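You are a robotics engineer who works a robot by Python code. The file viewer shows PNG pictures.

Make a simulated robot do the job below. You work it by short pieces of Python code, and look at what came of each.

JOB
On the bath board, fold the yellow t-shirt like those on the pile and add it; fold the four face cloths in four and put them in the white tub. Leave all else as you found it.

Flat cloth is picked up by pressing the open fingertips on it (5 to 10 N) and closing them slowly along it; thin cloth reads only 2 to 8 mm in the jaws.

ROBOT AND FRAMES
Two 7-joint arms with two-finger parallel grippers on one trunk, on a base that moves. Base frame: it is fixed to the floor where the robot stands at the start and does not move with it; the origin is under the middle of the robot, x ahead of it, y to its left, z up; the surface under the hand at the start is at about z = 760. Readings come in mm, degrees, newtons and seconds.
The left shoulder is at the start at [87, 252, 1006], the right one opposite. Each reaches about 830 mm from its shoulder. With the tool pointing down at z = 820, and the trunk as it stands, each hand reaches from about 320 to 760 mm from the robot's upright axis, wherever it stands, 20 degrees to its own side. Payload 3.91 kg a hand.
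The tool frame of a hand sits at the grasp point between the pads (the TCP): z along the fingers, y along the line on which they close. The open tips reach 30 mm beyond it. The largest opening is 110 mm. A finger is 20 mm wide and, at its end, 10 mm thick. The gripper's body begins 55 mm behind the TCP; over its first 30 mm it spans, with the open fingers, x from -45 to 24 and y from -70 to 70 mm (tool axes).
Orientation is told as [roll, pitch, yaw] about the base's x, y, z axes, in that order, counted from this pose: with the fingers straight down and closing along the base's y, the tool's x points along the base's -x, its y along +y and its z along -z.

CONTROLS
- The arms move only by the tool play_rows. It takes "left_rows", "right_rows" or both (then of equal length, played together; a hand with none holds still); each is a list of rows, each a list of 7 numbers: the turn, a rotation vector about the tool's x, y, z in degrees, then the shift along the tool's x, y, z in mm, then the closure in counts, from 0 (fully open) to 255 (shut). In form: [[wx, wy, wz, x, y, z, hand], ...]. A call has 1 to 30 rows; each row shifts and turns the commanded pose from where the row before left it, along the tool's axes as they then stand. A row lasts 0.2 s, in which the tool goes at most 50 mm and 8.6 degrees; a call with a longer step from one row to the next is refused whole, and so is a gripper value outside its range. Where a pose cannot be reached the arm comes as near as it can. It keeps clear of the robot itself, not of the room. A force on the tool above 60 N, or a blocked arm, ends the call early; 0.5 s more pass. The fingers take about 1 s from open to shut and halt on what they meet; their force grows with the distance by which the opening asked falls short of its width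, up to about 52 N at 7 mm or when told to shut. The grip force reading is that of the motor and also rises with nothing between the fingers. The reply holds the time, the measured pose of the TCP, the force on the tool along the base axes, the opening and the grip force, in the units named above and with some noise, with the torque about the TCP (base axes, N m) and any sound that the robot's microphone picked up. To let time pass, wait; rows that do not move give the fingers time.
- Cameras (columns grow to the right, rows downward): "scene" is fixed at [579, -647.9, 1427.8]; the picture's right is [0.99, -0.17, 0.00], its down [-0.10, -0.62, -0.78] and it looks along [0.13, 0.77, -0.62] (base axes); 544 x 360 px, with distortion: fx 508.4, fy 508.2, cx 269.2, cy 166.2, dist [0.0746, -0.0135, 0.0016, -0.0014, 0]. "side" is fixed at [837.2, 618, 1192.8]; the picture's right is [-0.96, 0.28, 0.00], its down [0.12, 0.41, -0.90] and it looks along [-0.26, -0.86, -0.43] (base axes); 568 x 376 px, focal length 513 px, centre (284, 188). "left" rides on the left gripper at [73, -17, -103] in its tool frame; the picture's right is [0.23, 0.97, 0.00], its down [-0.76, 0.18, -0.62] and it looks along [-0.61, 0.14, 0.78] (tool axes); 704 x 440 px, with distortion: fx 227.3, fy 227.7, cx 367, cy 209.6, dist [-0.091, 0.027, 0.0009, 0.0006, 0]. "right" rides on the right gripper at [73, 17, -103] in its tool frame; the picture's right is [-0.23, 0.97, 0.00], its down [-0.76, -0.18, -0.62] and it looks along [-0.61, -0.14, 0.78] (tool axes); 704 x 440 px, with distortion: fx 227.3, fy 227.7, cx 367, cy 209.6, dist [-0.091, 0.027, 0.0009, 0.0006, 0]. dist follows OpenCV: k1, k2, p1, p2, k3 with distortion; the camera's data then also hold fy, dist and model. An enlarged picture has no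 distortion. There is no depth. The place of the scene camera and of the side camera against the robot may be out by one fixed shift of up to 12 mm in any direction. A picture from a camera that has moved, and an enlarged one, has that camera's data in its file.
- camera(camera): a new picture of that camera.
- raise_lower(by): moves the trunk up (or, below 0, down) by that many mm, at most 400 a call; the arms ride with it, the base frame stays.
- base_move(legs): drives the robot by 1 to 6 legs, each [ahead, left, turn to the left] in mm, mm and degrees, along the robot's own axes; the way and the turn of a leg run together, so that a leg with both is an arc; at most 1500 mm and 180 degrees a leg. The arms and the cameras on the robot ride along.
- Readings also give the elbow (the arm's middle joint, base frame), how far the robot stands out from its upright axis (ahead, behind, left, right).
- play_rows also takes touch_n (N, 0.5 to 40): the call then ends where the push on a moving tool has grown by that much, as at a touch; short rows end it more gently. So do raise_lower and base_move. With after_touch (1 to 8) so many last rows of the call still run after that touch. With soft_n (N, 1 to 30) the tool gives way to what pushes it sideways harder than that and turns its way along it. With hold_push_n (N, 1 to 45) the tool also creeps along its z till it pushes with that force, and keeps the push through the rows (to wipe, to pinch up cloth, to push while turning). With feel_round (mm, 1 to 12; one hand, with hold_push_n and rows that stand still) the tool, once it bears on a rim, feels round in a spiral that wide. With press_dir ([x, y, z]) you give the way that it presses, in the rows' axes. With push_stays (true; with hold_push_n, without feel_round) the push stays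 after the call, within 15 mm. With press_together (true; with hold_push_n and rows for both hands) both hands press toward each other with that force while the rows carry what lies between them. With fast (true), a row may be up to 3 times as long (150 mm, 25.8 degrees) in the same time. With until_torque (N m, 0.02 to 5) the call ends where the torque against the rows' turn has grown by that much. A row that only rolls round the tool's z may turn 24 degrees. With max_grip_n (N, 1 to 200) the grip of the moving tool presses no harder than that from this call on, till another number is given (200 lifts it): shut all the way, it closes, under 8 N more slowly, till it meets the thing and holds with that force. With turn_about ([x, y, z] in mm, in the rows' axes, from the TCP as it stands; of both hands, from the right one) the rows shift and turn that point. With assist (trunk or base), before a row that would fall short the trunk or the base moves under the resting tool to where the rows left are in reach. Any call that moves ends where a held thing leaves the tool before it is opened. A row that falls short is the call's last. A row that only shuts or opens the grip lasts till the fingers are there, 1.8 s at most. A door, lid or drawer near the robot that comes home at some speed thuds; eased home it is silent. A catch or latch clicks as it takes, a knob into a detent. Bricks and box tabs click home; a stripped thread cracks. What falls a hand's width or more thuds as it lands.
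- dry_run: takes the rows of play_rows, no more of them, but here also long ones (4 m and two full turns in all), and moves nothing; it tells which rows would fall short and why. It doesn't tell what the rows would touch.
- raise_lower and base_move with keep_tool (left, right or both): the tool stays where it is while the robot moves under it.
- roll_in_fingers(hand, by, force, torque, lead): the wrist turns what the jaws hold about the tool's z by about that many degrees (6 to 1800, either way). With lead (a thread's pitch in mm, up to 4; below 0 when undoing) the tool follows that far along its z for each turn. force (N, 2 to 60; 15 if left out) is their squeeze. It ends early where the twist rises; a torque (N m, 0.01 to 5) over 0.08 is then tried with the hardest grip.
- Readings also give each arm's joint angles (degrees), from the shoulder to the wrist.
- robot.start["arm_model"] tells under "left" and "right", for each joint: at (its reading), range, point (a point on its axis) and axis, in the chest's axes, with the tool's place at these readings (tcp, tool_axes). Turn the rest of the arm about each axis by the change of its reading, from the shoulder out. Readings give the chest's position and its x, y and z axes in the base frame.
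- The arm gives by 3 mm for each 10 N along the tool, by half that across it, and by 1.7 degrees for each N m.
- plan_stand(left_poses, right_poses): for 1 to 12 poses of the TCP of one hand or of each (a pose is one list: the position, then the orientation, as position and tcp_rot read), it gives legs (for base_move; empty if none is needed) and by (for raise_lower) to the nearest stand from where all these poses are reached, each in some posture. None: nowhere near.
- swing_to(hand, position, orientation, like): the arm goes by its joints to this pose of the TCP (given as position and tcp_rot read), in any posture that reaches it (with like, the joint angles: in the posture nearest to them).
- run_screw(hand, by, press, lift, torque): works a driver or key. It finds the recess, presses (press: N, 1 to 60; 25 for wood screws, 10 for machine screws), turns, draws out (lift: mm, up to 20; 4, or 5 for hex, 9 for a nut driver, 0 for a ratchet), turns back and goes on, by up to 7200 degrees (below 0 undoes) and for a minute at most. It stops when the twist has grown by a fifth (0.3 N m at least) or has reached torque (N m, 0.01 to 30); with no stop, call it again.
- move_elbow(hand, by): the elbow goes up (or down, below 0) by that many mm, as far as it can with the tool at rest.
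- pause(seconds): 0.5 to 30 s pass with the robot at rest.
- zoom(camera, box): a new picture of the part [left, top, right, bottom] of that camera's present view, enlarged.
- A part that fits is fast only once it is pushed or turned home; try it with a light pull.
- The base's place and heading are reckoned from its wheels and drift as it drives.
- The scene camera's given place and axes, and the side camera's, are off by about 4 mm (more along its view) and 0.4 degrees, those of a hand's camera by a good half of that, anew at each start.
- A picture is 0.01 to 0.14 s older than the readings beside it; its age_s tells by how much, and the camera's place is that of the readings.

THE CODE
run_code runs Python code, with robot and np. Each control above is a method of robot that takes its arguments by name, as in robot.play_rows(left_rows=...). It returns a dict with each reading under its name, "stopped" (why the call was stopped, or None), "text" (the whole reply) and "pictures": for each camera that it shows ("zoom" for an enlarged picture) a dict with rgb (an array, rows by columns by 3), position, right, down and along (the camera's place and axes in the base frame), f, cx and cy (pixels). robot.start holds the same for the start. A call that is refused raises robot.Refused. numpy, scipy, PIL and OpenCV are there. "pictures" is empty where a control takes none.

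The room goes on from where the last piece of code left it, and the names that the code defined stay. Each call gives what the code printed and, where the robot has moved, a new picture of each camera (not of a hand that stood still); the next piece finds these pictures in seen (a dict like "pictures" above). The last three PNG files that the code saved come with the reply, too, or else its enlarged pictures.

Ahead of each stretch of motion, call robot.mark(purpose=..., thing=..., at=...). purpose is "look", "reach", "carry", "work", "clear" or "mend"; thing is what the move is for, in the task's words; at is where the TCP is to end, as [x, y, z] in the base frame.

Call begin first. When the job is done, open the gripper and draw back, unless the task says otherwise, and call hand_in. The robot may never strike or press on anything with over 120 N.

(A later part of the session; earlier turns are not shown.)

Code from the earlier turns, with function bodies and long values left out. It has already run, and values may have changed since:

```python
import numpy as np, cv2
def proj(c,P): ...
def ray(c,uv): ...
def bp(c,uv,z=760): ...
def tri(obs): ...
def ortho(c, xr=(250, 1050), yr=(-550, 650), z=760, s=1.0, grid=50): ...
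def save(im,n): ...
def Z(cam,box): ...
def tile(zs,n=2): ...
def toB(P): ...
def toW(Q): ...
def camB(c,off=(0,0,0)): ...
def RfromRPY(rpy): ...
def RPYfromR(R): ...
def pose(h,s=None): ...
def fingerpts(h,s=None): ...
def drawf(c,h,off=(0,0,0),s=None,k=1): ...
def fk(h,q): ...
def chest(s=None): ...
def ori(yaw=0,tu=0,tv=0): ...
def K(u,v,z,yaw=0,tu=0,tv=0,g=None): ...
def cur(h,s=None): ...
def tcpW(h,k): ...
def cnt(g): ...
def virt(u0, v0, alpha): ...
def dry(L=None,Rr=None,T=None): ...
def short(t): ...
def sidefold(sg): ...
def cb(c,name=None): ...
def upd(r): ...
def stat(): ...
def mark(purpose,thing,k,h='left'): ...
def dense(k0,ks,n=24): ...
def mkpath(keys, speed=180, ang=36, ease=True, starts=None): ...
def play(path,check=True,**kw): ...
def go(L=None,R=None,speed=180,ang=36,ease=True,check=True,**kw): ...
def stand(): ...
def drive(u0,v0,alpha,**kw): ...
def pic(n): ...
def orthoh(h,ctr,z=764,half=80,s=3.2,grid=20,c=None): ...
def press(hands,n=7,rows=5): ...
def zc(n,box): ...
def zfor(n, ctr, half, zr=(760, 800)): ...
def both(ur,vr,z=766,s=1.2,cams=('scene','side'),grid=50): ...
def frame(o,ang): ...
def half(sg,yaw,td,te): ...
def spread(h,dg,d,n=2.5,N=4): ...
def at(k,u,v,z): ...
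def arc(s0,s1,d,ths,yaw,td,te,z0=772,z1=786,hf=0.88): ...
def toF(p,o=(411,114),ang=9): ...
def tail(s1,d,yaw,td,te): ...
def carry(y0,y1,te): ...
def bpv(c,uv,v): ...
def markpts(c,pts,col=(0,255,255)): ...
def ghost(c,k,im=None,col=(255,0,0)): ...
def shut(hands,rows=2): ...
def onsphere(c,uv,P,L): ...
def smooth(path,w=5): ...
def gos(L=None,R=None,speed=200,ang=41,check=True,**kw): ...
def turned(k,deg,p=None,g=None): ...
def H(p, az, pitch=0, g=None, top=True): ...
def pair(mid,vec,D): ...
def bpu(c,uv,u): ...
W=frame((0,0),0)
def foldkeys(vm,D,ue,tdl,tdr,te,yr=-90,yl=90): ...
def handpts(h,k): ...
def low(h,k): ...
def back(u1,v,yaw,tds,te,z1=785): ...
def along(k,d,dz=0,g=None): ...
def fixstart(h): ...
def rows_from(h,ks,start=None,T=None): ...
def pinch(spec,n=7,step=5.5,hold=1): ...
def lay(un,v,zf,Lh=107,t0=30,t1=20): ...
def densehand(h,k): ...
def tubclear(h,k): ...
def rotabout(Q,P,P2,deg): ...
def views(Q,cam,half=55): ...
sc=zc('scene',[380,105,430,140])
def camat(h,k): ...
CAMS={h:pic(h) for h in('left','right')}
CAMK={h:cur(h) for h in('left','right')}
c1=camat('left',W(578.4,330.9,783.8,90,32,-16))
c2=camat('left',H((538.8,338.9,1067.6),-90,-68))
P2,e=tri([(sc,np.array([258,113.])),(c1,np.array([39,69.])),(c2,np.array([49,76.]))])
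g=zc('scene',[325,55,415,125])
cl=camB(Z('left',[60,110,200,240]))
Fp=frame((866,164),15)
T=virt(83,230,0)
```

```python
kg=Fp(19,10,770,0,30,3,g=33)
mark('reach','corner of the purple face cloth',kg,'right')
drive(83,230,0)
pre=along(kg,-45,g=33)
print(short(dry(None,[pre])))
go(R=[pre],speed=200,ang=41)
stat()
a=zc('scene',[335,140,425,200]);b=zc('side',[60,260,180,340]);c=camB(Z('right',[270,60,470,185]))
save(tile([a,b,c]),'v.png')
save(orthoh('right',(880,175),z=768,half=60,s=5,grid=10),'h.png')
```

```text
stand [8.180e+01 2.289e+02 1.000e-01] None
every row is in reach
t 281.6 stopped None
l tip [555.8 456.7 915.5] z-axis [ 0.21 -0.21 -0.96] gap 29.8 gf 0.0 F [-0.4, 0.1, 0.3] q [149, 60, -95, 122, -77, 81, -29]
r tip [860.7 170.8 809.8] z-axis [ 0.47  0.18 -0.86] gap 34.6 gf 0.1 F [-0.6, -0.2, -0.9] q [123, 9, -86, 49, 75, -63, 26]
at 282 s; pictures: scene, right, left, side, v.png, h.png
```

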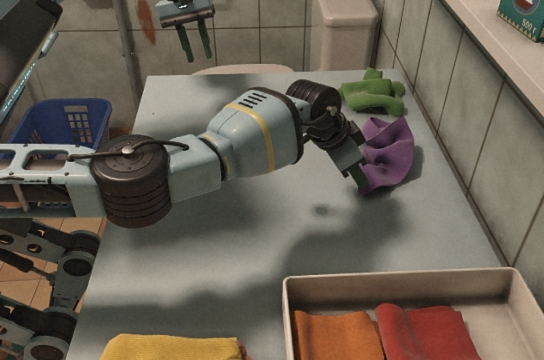

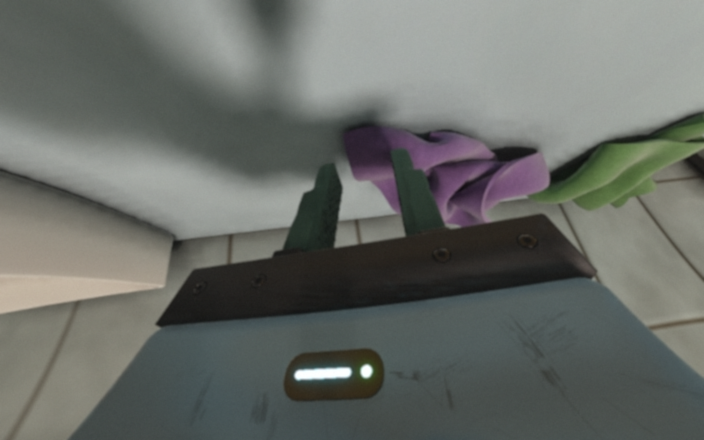

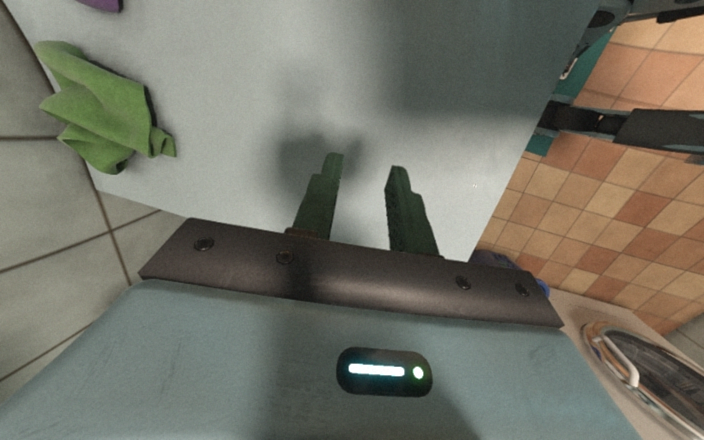

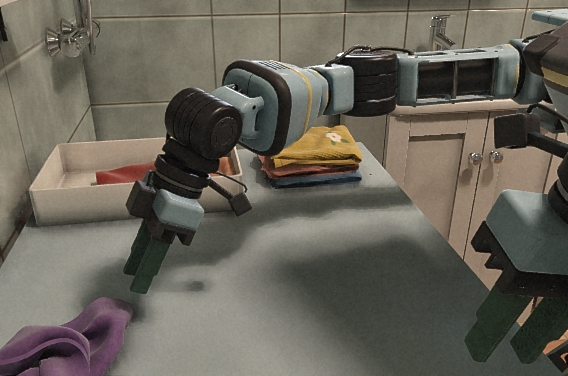

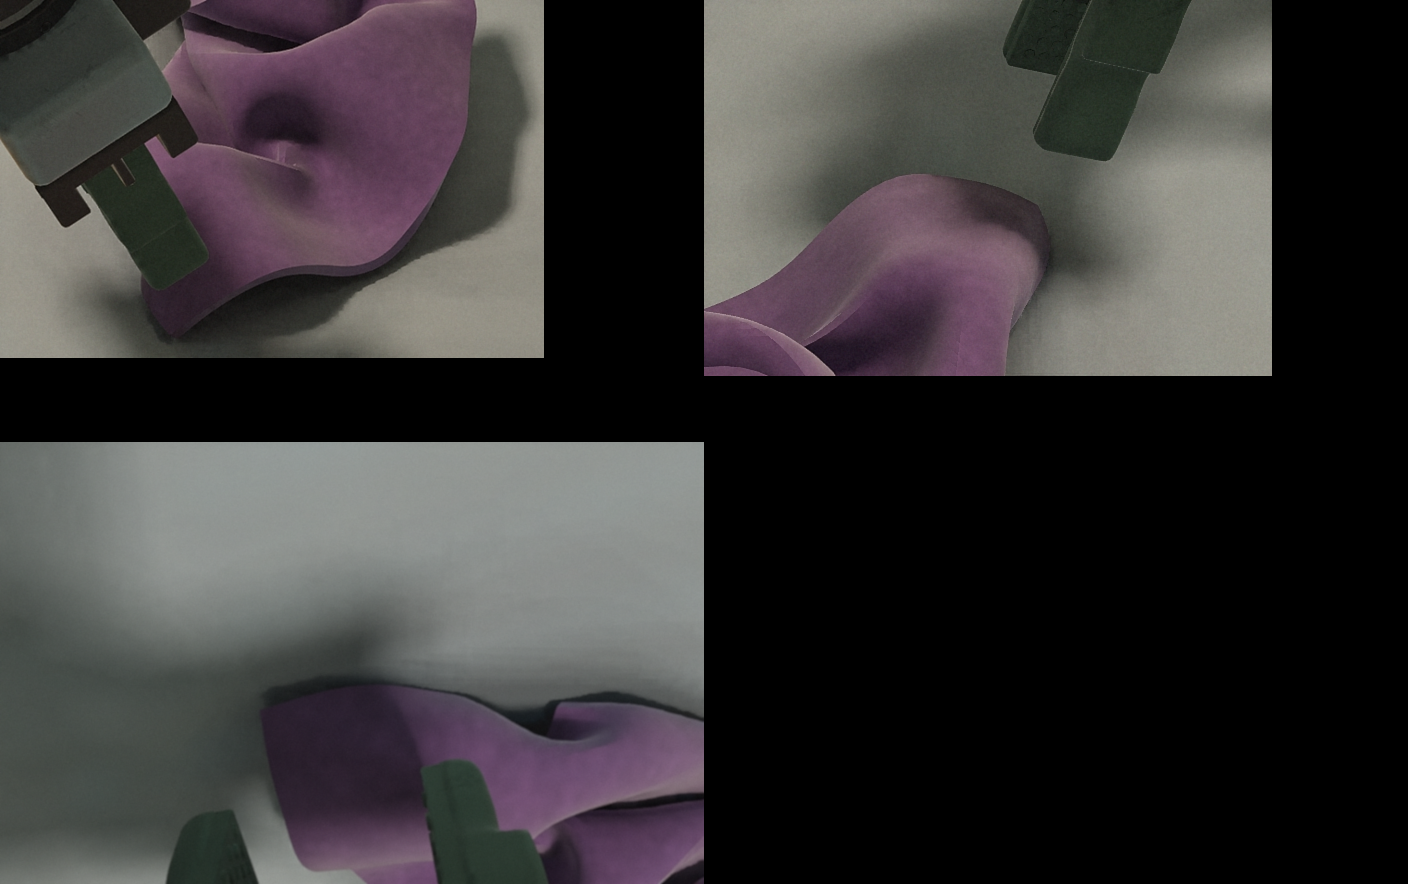

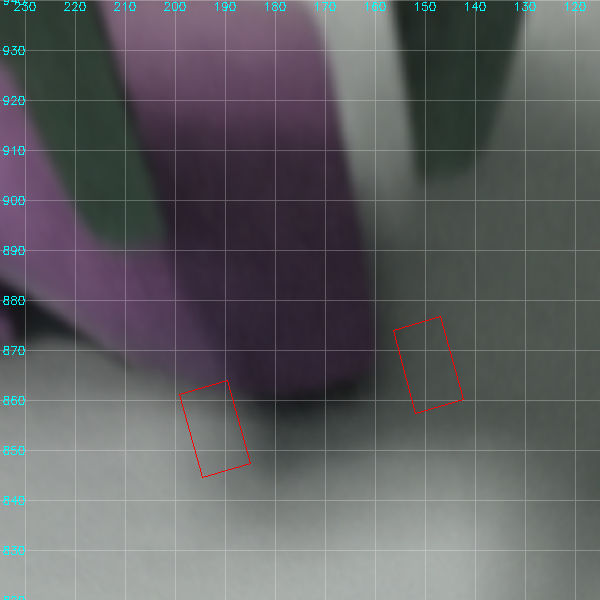

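```python
Fp=frame((866,160),13)
kg=Fp(23,10,770,0,30,3,g=33)
go(R=[along(kg,-20,g=33),along(kg,-5,g=33)],speed=80)
press(['right'],7,5);stat()
a=zc('scene',[335,150,410,200]);b=zc('side',[80,275,160,330]);c=camB(Z('right',[280,100,440,200]))
save(tile([a,b,c]),'v.png')
```

```text
t 284.0 stopped None
l tip [554.8 456.6 915.8] z-axis [ 0.21 -0.21 -0.96] gap 29.8 gf 0.0 F [-0.4, 0.0, 0.3] q [149, 60, -95, 122, -77, 81, -29]
r tip [885.5 174.4 773.2] z-axis [ 0.47  0.17 -0.86] gap 34.6 gf 0.1 F [-2.4, -0.8, 6.1] q [120, -1, -84, 29, 76, -58, 18]
at 284 s; pictures: scene, right, side, v.png
```

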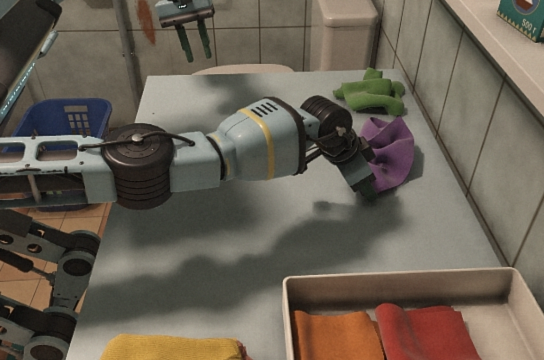

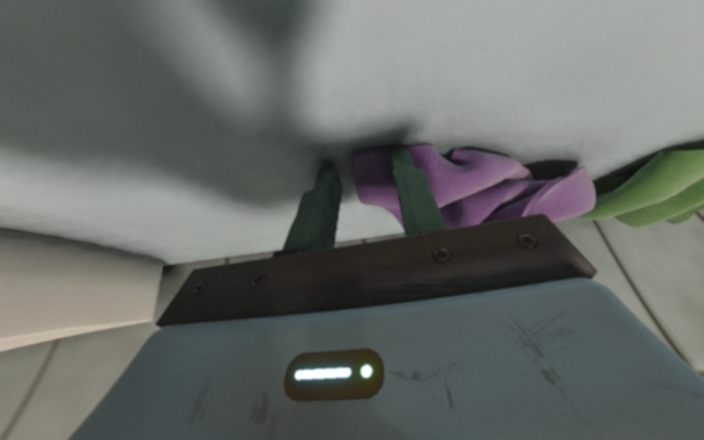

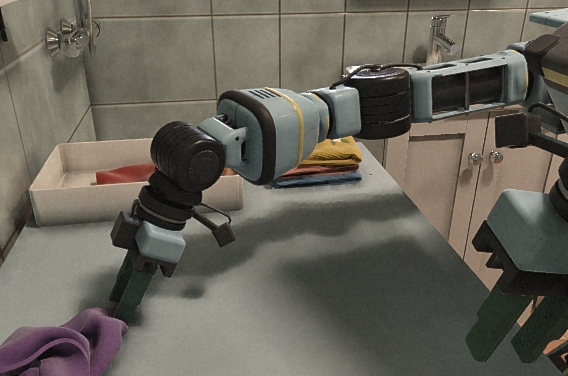

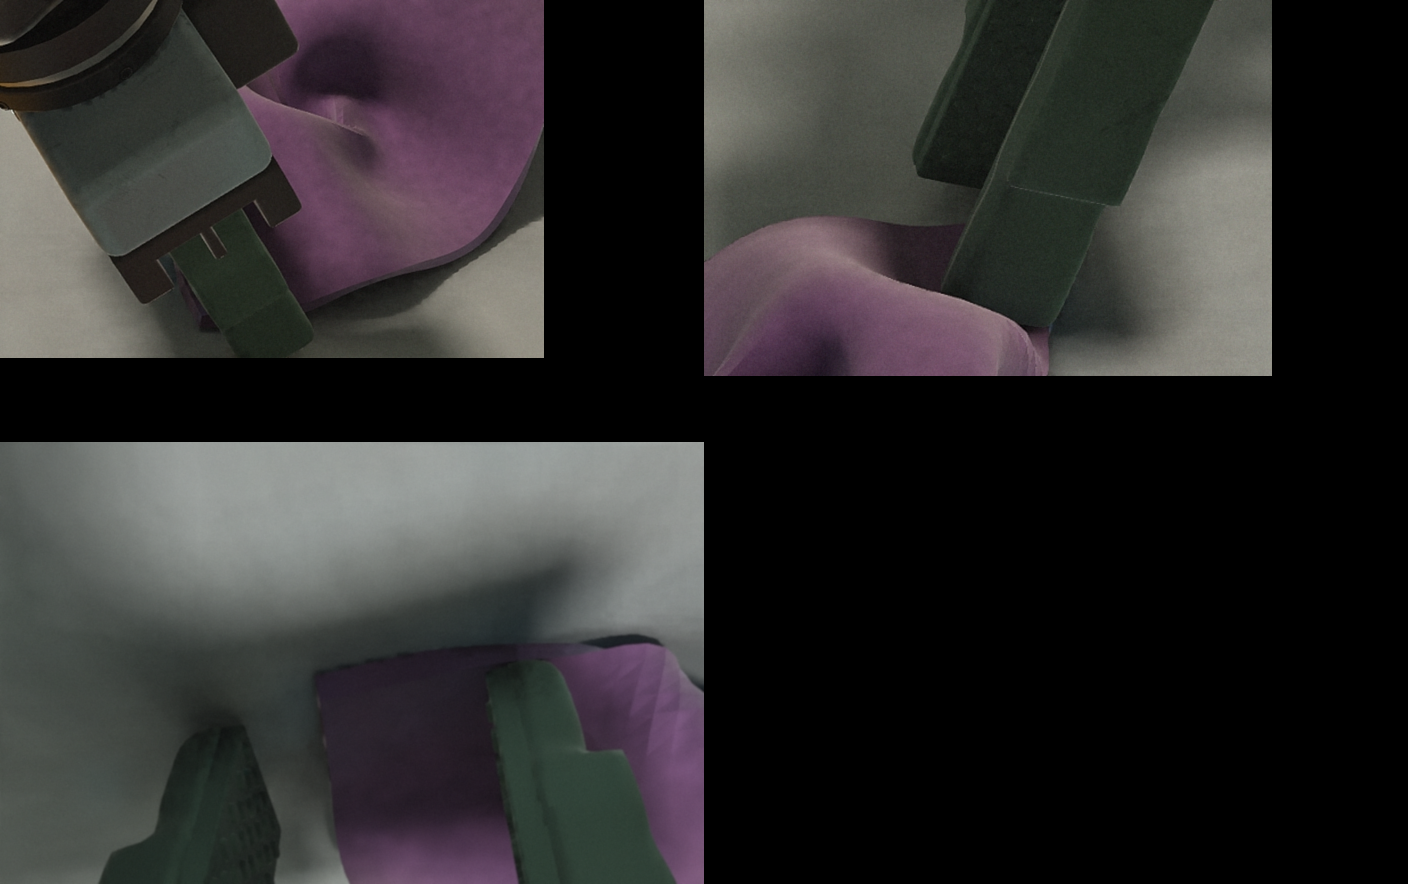

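```python
mark('work','pinch up the corner of the purple face cloth',kg,'right')
pinch({'right':(-np.sin(np.radians(13)),np.cos(np.radians(13)))},n=7,step=4.5);stat()
a=zc('scene',[335,150,410,200]);b=zc('side',[80,275,160,330]);c=camB(Z('right',[280,100,440,200]))
save(tile([a,b,c]),'v.png')
```

```text
t 286.0 stopped None
l tip [554.8 456.4 915.9] z-axis [ 0.21 -0.21 -0.96] gap 29.8 gf 0.0 F [-0.3, -0.1, 0.4] q [149, 60, -95, 122, -77, 81, -29]
r tip [882.5 189.7 773.9] z-axis [ 0.48  0.16 -0.86] gap 2.0 gf 17.3 F [-0.9, -2.7, 8.1] q [120, -3, -84, 28, 75, -59, 19]
at 286 s; pictures: scene, right, side, v.png
```

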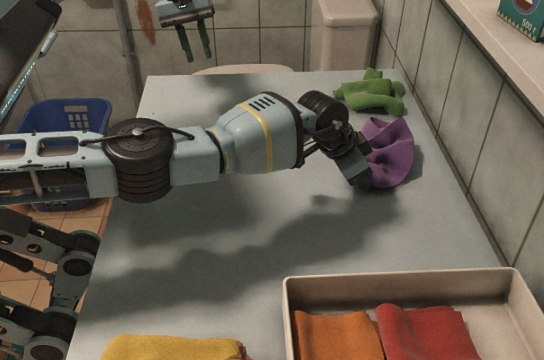

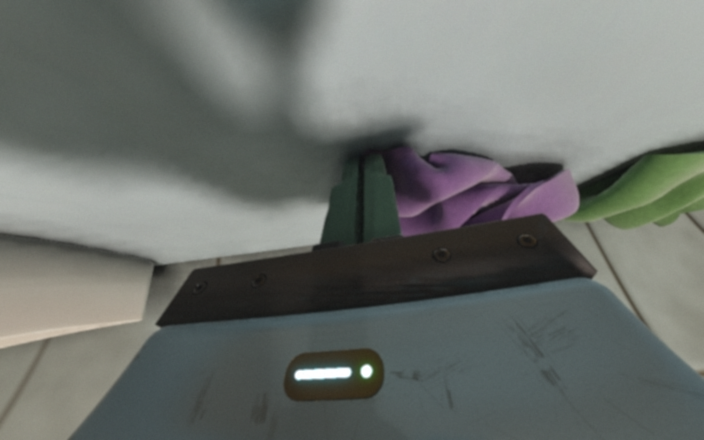

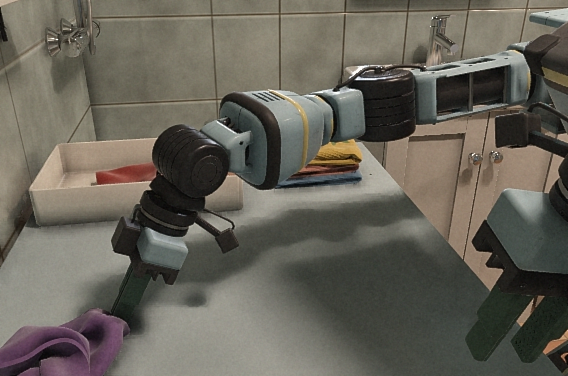

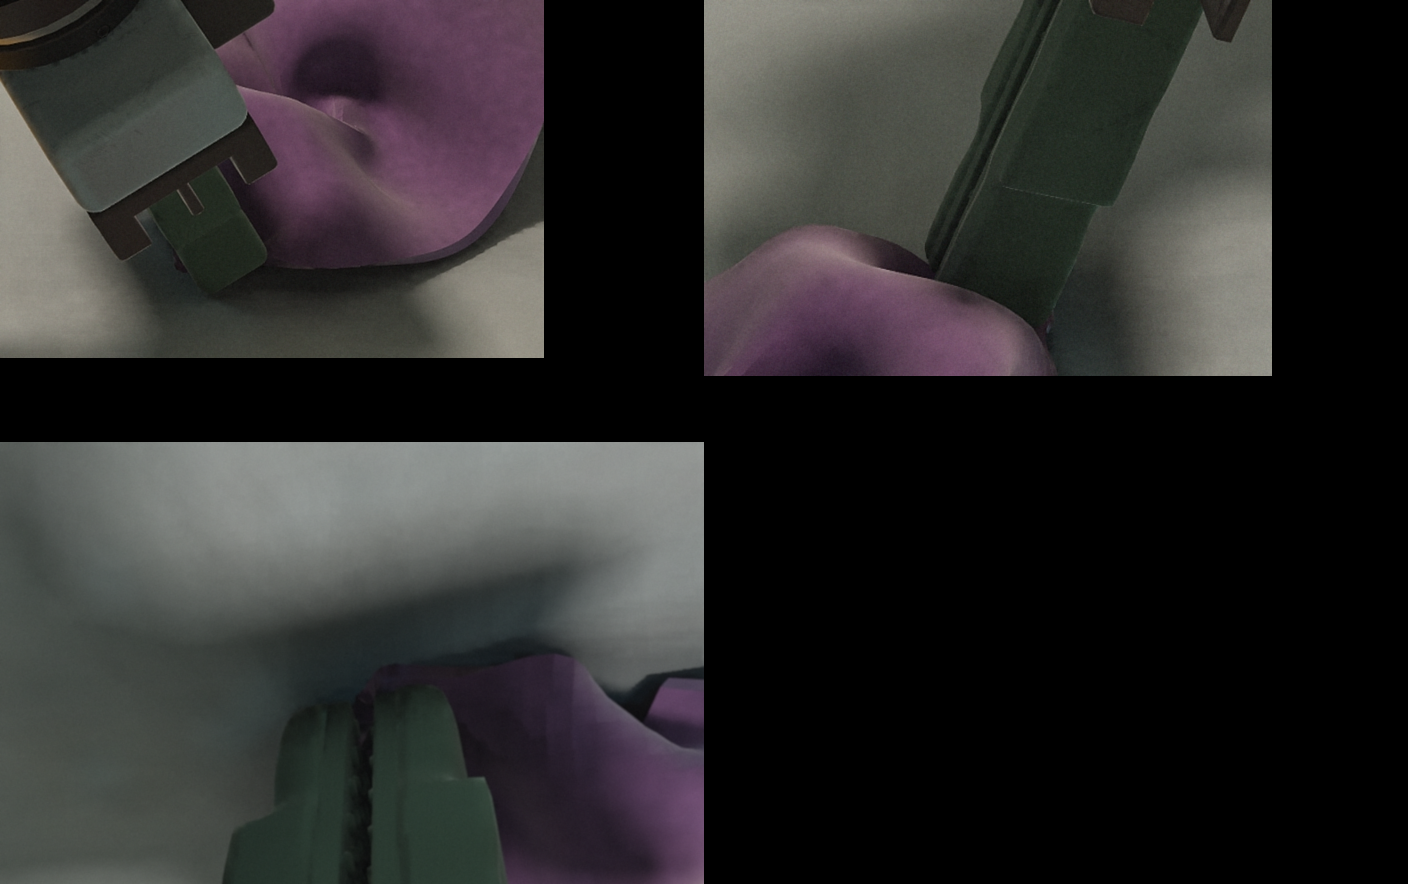

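```python
r0=cur('right')
mark('work','lift the purple face cloth by its corner',K(640,150,1100,20,20),'right')
shut(['right'],1)
Rr=[at(r0,878,190,800),K(850,190,870,15,28,8,g=0)]
go(R=Rr,speed=130)
stat()
a=zc('scene',[290,90,440,200]);b=zc('side',[20,200,240,346]);c=camB(Z('right',[240,60,480,210]))
save(tile([a,b,c]),'v.png')
```

```text
t 287.7 stopped None
l tip [555.9 456.5 915.5] z-axis [ 0.21 -0.21 -0.96] gap 29.8 gf 0.1 F [-0.3, -0.1, 0.3] q [149, 61, -95, 122, -77, 81, -29]
r tip [849.9 190.8 868.3] z-axis [ 0.46  0.14 -0.88] gap 2.0 gf 16.2 F [-0.4, -0.2, -0.7] q [128, 5, -82, 48, 74, -72, 28]
at 288 s; pictures: scene, right, side, v.png
```

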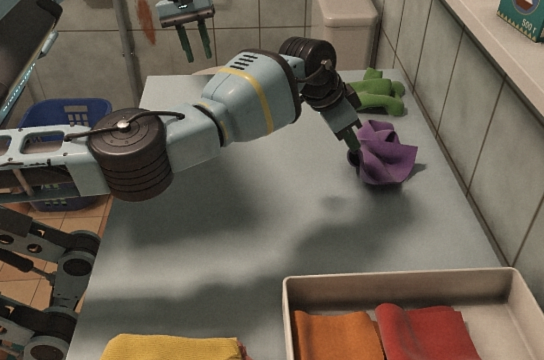

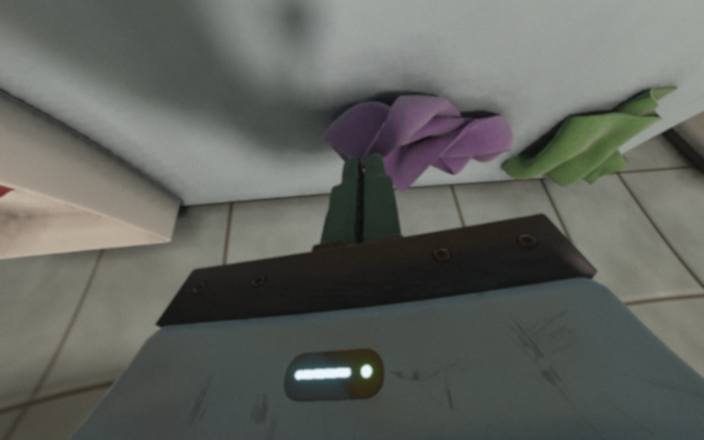

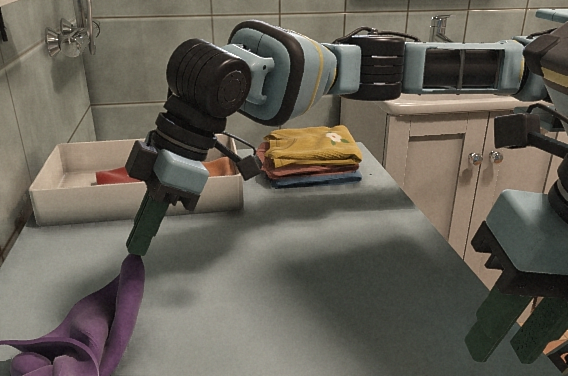

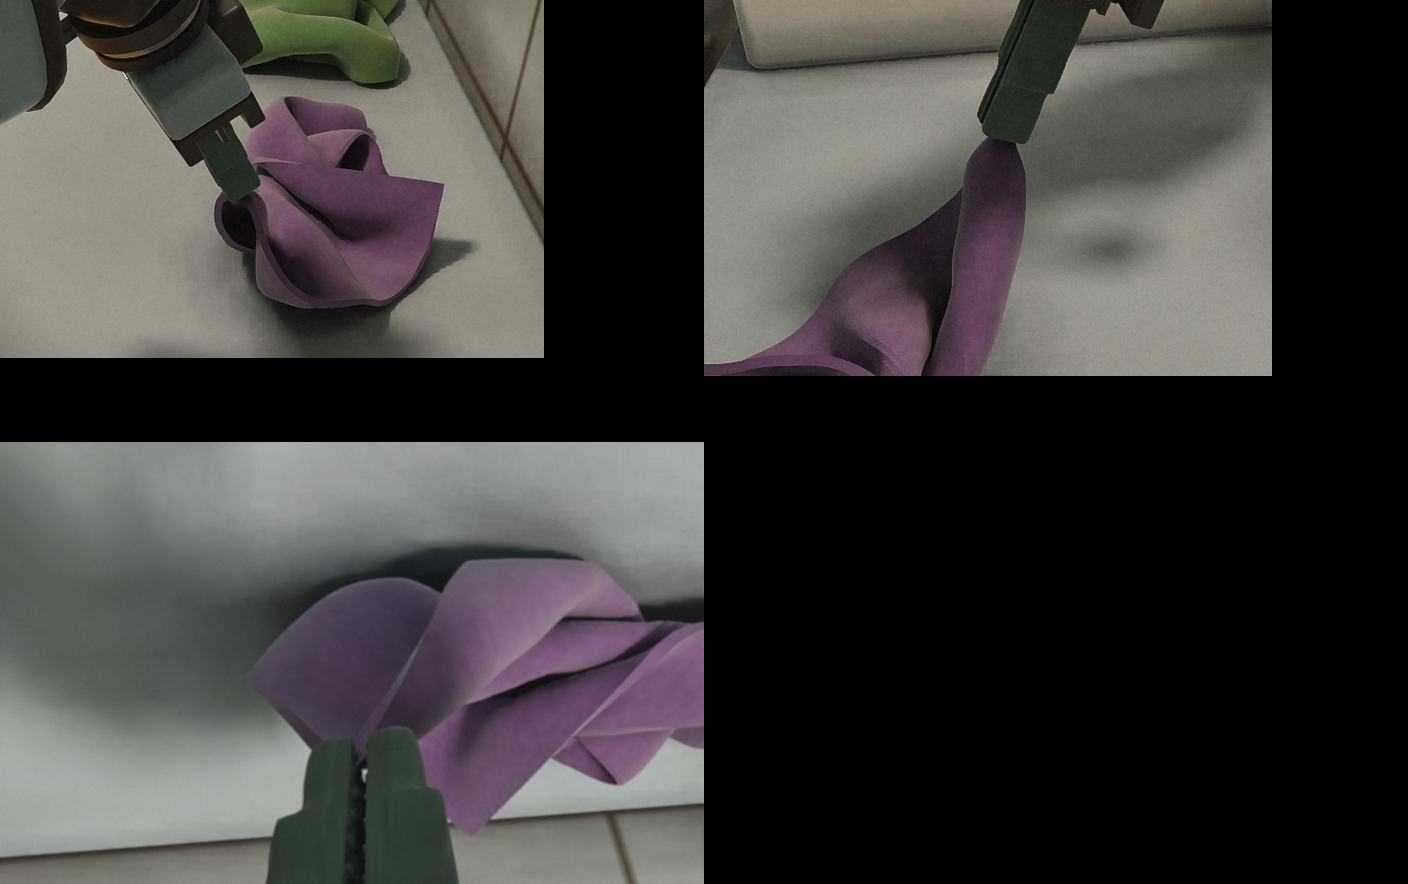

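```python
Rr=[K(810,190,960,12,25,4),K(740,185,1050,8,22,0),K(650,165,1108,0,20,-5)]
print(short(dry(None,Rr)))
gos(R=Rr,speed=170)
stat()
a=zfor('scene',(660,165),(110,110),(760,1120));b=zfor('side',(660,165),(110,110),(760,1120));c=pic('right');d=pic('left')
save(tile([a,b,c,d]),'v.png')
```

```text
every row is in reach
t 291.5 stopped None
l tip [556.  456.5 915.4] z-axis [ 0.21 -0.21 -0.96] gap 29.8 gf 0.0 F [-0.4, -0.1, 0.1] q [149, 61, -95, 122, -77, 81, -29]
r tip [ 649.8  166.5 1108. ] z-axis [ 0.34 -0.08 -0.94] gap 2.0 gf 16.2 F [-0.4, -0.2, -0.8] q [154, 12, -76, 73, 91, -112, 61]
at 292 s; pictures: scene, right, side, v.png
```

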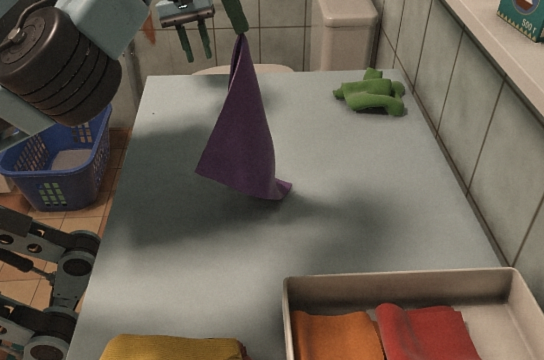

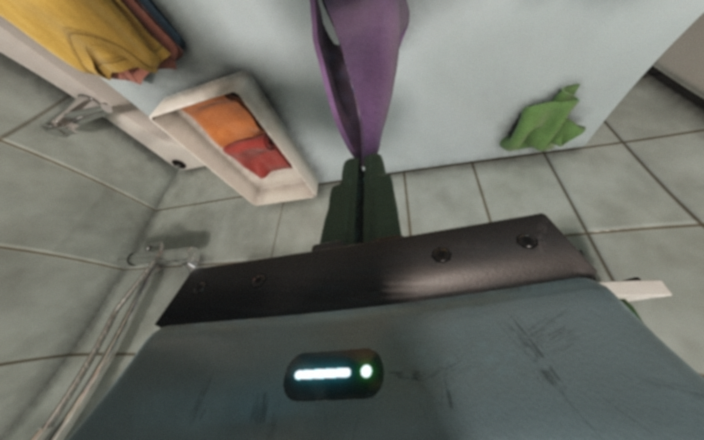

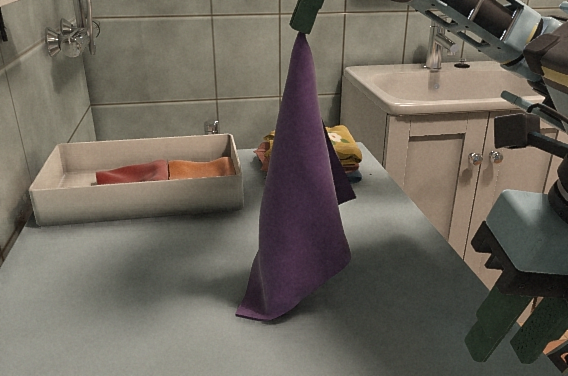

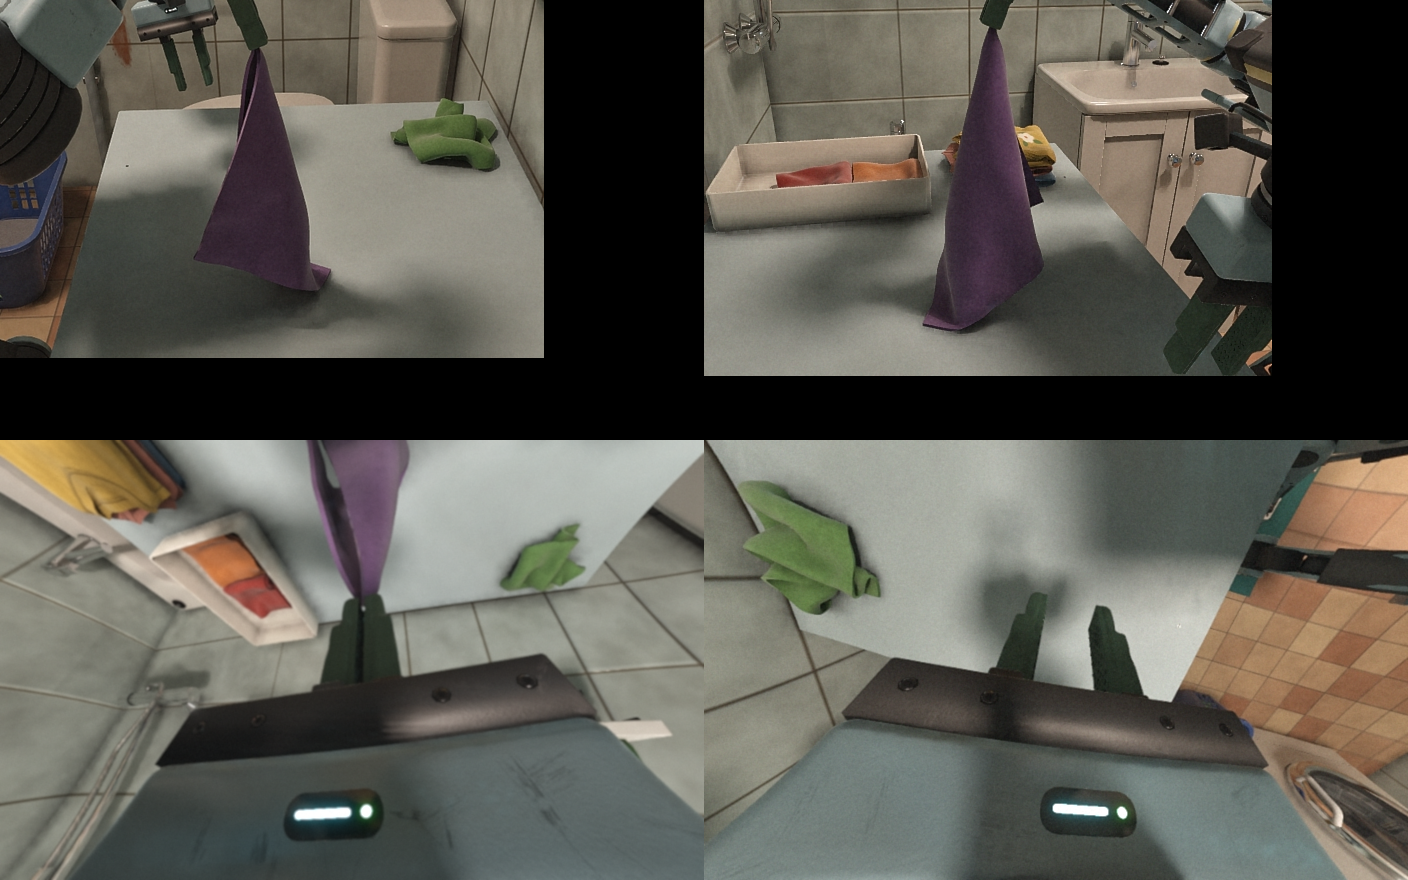

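```python
a=zc('scene',[180,130,270,205]);b=zc('side',[310,150,400,215]);
save(tile([a,b]),'v.png')
sa=pic('scene');sb=pic('side')
print(tri([(sa,np.array([195,172.])),(sb,np.array([356,197.]))]))
print(tri([(sa,np.array([292,183.])),(sb,np.array([236,314.]))]))
```

```text
(array([554.90691342, 115.25913846, 876.0202945 ]), [2.4192656966105908, 2.4192656966105472])
(array([731.59973179, 202.4058894 , 768.75451412]), [2.0246079075653958, 2.024607907565319])
at 294 s; pictures: v.png
```

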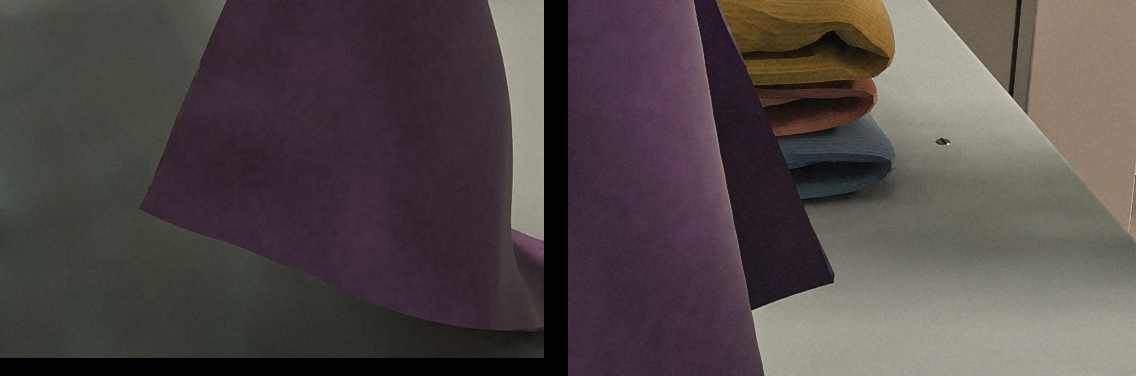

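```python
Rr=[K(645,152,1132,-30,22,-7),K(628,135,1134,-72,22,-8),K(620,128,1110,-92,20,-8)]
L=[H((550,425,905),-84,-50,g=34),H((548,380,890),-78,-22,g=36),H((548,325,880),-75,0,g=36)]
print(short(dry(L,Rr)))
mark('reach','second corner of the purple face cloth',H((578,210,880),-75,0),'left')
gos(L=L,R=Rr,speed=170,ang=38)
stat()
a=zfor('scene',(620,180),(110,110),(760,1120));b=zfor('side',(620,180),(110,110),(760,1120));c=pic('left');d=pic('right')
save(tile([a,b,c,d]),'v.png')
```

```text
every row is in reach
t 298.2 stopped None
l tip [548.3 325.2 880.3] z-axis [ 0.26 -0.97 -0.  ] gap 35.8 gf 0.1 F [-0.6, 0.3, 0.2] q [85, 66, -68, 125, -10, 20, -101]
r tip [ 619.8  127.8 1110. ] z-axis [ 0.34 -0.14 -0.93] gap 2.0 gf 16.4 F [-0.5, -0.5, -0.8] q [158, 19, -81, 83, 97, -112, 157]
at 299 s; pictures: scene, right, left, side, v.png
```

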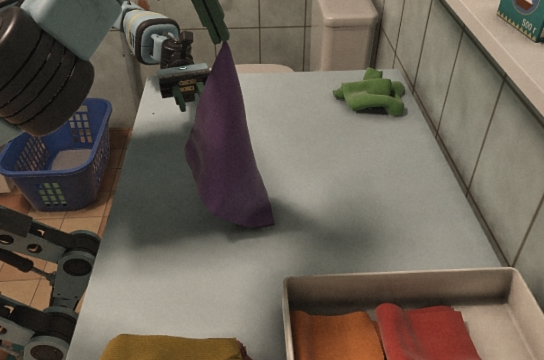

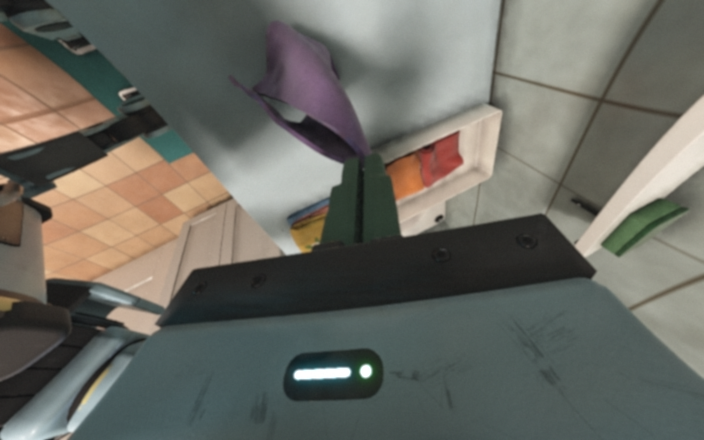

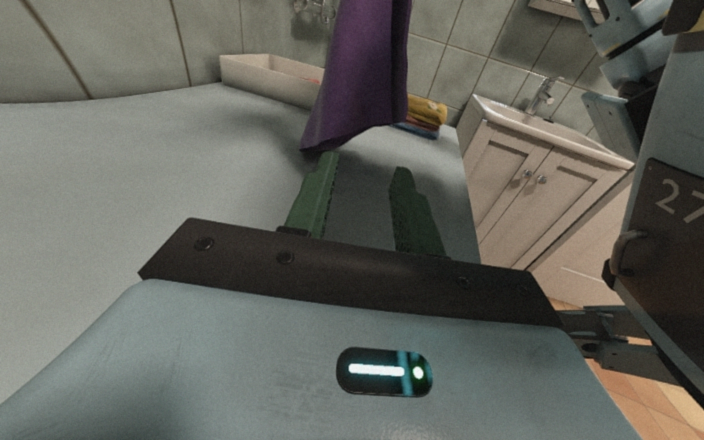

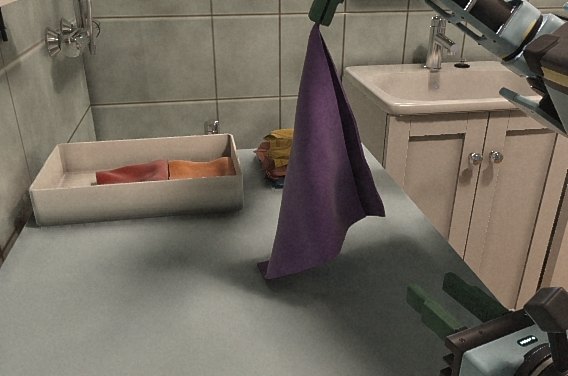

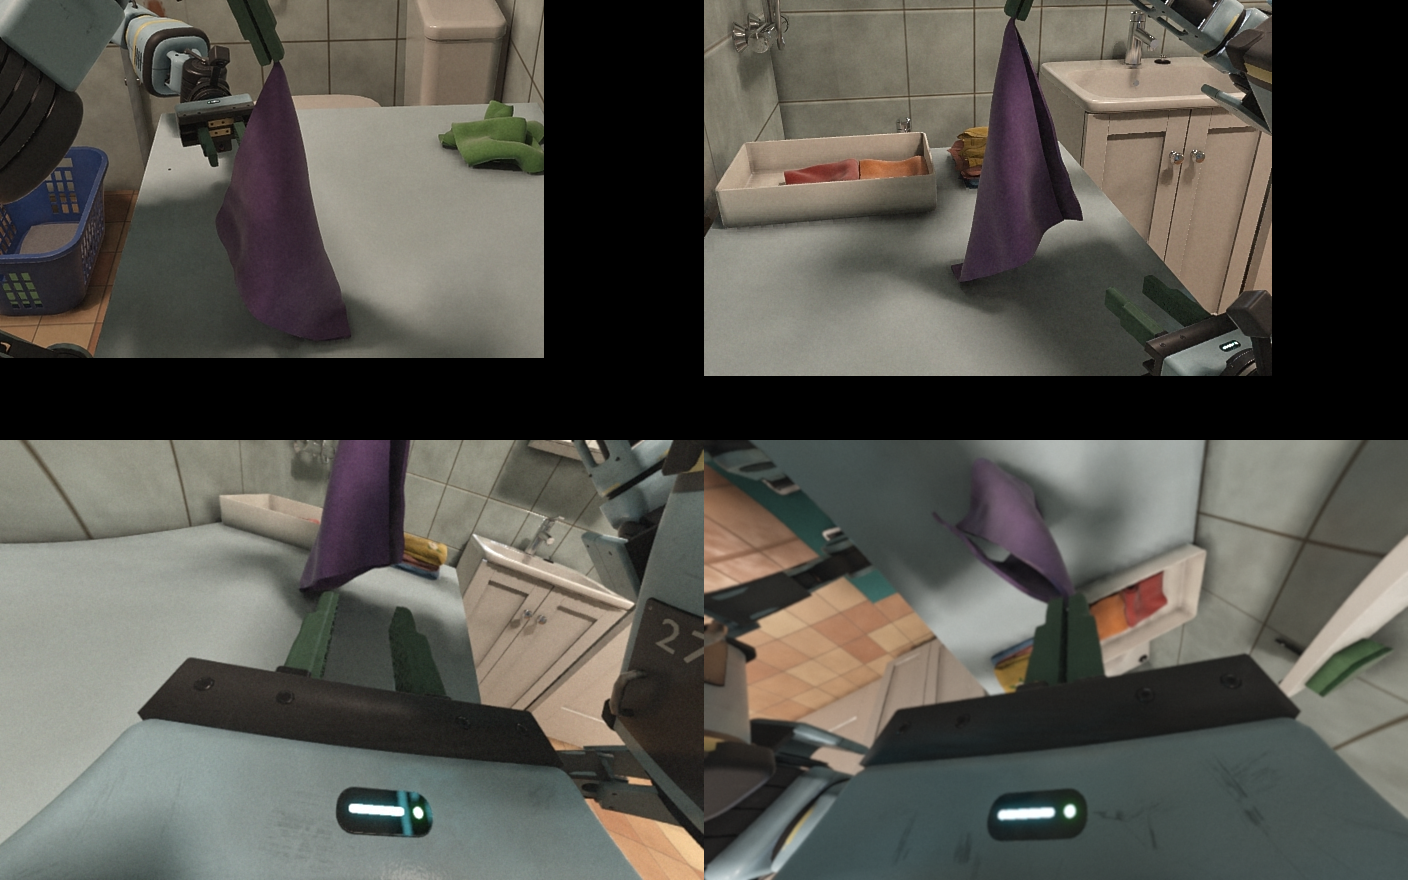

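```python
a=zc('side',[320,160,410,235]);b=camB(Z('right',[210,50,320,130]));c=camB(Z('left',[340,60,460,150]));d=zc('scene',[165,110,225,180])
save(tile([a,b,c,d]),'v.png')
```

```text
at 299 s; pictures: v.png
```

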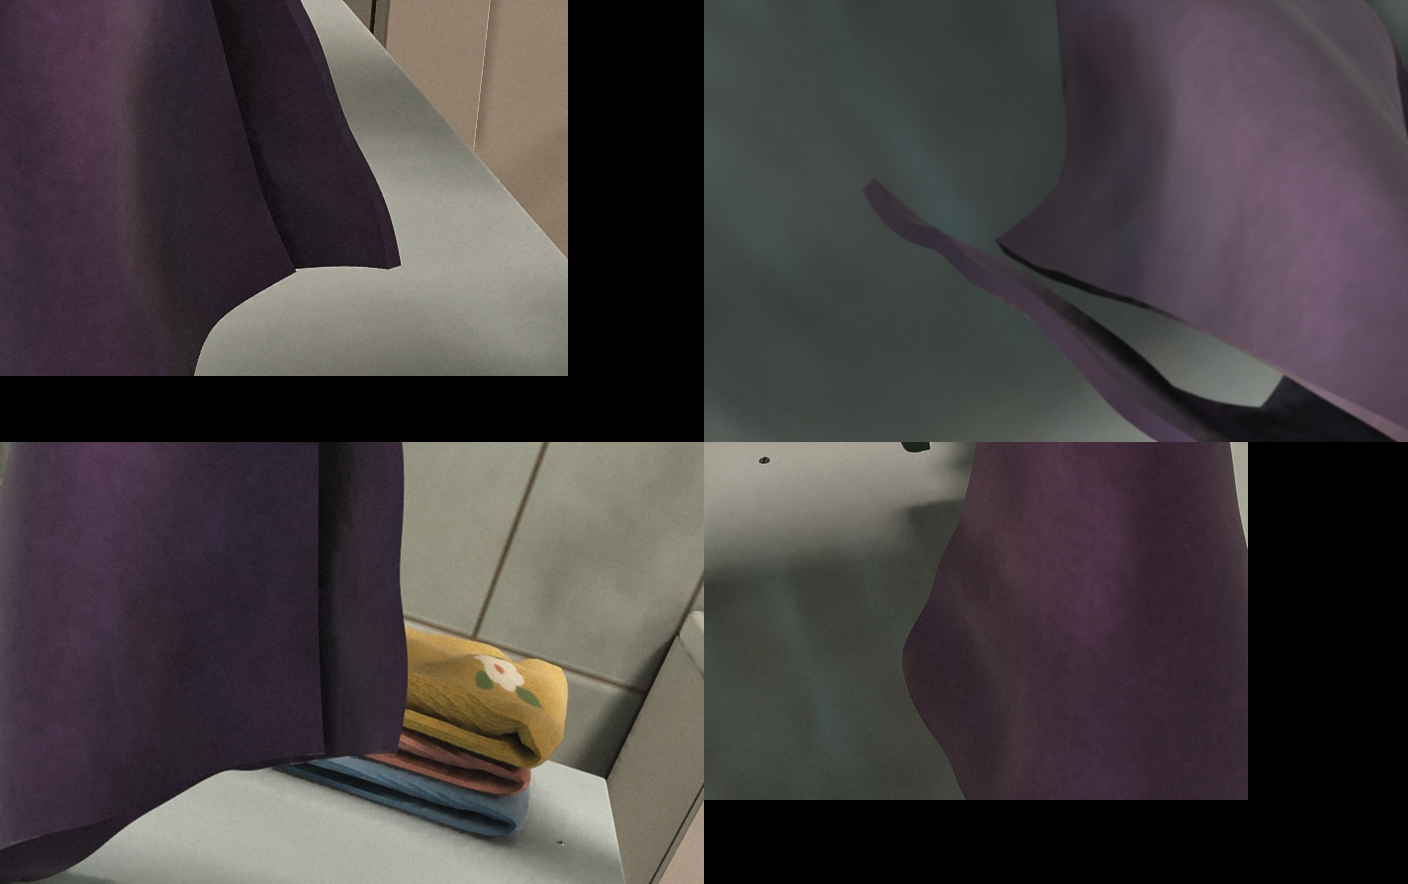

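```python
A=lambda *x:np.array(x,float)
Q1,e=tri([(a,A(395,266)),(b,A(166,184)),(c,A(393,311))]);print('Q1',np.round(Q1,1),np.round(e,1))
Q2,e=tri([(a,A(296,270)),(b,A(294,241)),(c,A(325,312))]);print('Q2',np.round(Q2,1),np.round(e,1))
print(tri([(a,A(395,266)),(c,A(393,311))]),tri([(b,A(166,184)),(c,A(393,311))]))
def epi(c1,pts1,c2,poly):
    poly=np.array(poly,float);tt=np.linspace(0,len(poly)-1,200);pd=np.stack([np.interp(tt,np.arange(len(poly)),poly[:,i]) for i in(0,1)],1)
    for uv in pts1:
        rs=[tri([(c1,np.array(uv,float)),(c2,q)]) for q in pd];i=int(np.argmin([r_[1][0] for r_ in rs]));print(uv,np.round(rs[i][0],1),np.round(rs[i][1][0],1))
epi(a,[(395,266),(385,215),(368,175),(345,125),(325,65),(305,10)],b,[(166,184),(185,218),(210,235),(235,243),(275,280),(320,310),(370,362),(420,415),(455,440)])
save(np.hstack([ortho(b,(500,640),(100,240),z=Q1[2],s=4,grid=10)]),'o.png')
```

```text
Q1 [532.3 175.9 881.9] [2.2 0.9 1.7]
Q2 [550.5 153.6 870.5] [2.3 1.  1.8]
(array([533.16599758, 182.2398903 , 884.20032676]), [1.2444162677650146, 1.2444162677648998]) (array([533.32047276, 175.1140938 , 881.47490068]), [0.67754446616071, 0.6775444661607208])
(395, 266) [531.3 175.5 881.6] 1.4
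(385, 215) [535.  177.2 897.4] 0.5
(368, 175) [537.  169.9 905.2] 0.0
(345, 125) [543.1 166.9 918.3] 0.0
(325, 65) [548.8 164.4 934. ] 0.1
(305, 10) [553.6 160.4 947.5] 0.0
at 299 s; pictures: o.png
```

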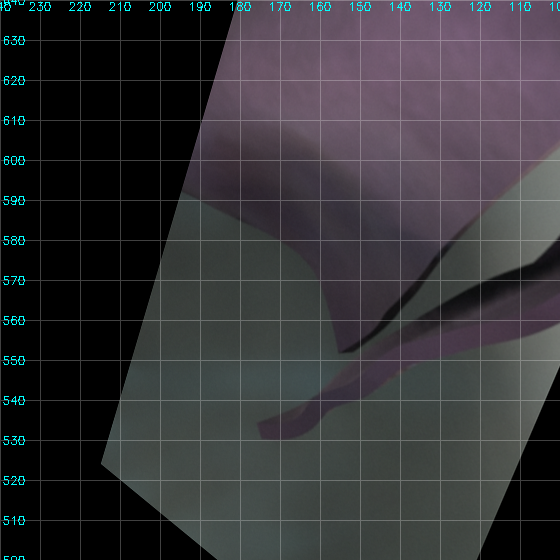

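```python
kq=H((540.5,158,889),-68,0,g=26)
L=[along(kq,-70,g=30),kq]
print(short(dry(L)))
go(L=L,speed=140)
stat()
a=zc('side',[320,160,440,250]);b=camB(Z('right',[170,20,320,130]));c=camB(Z('left',[290,70,450,200]));d=zc('scene',[150,100,230,180])
save(tile([a,b,c,d]),'v.png')
```

```text
every row is in reach
t 301.1 stopped None
l tip [540.4 157.  888.9] z-axis [ 0.37 -0.93 -0.  ] gap 25.6 gf 0.0 F [-0.8, 0.3, 0.6] q [97, 39, -82, 128, -9, -19, -106]
r tip [ 619.5  127.7 1110.4] z-axis [ 0.34 -0.14 -0.93] gap 2.0 gf 16.2 F [-0.5, -0.4, -0.8] q [158, 19, -81, 83, 97, -112, 156]
at 301 s; pictures: scene, left, side, v.png
```

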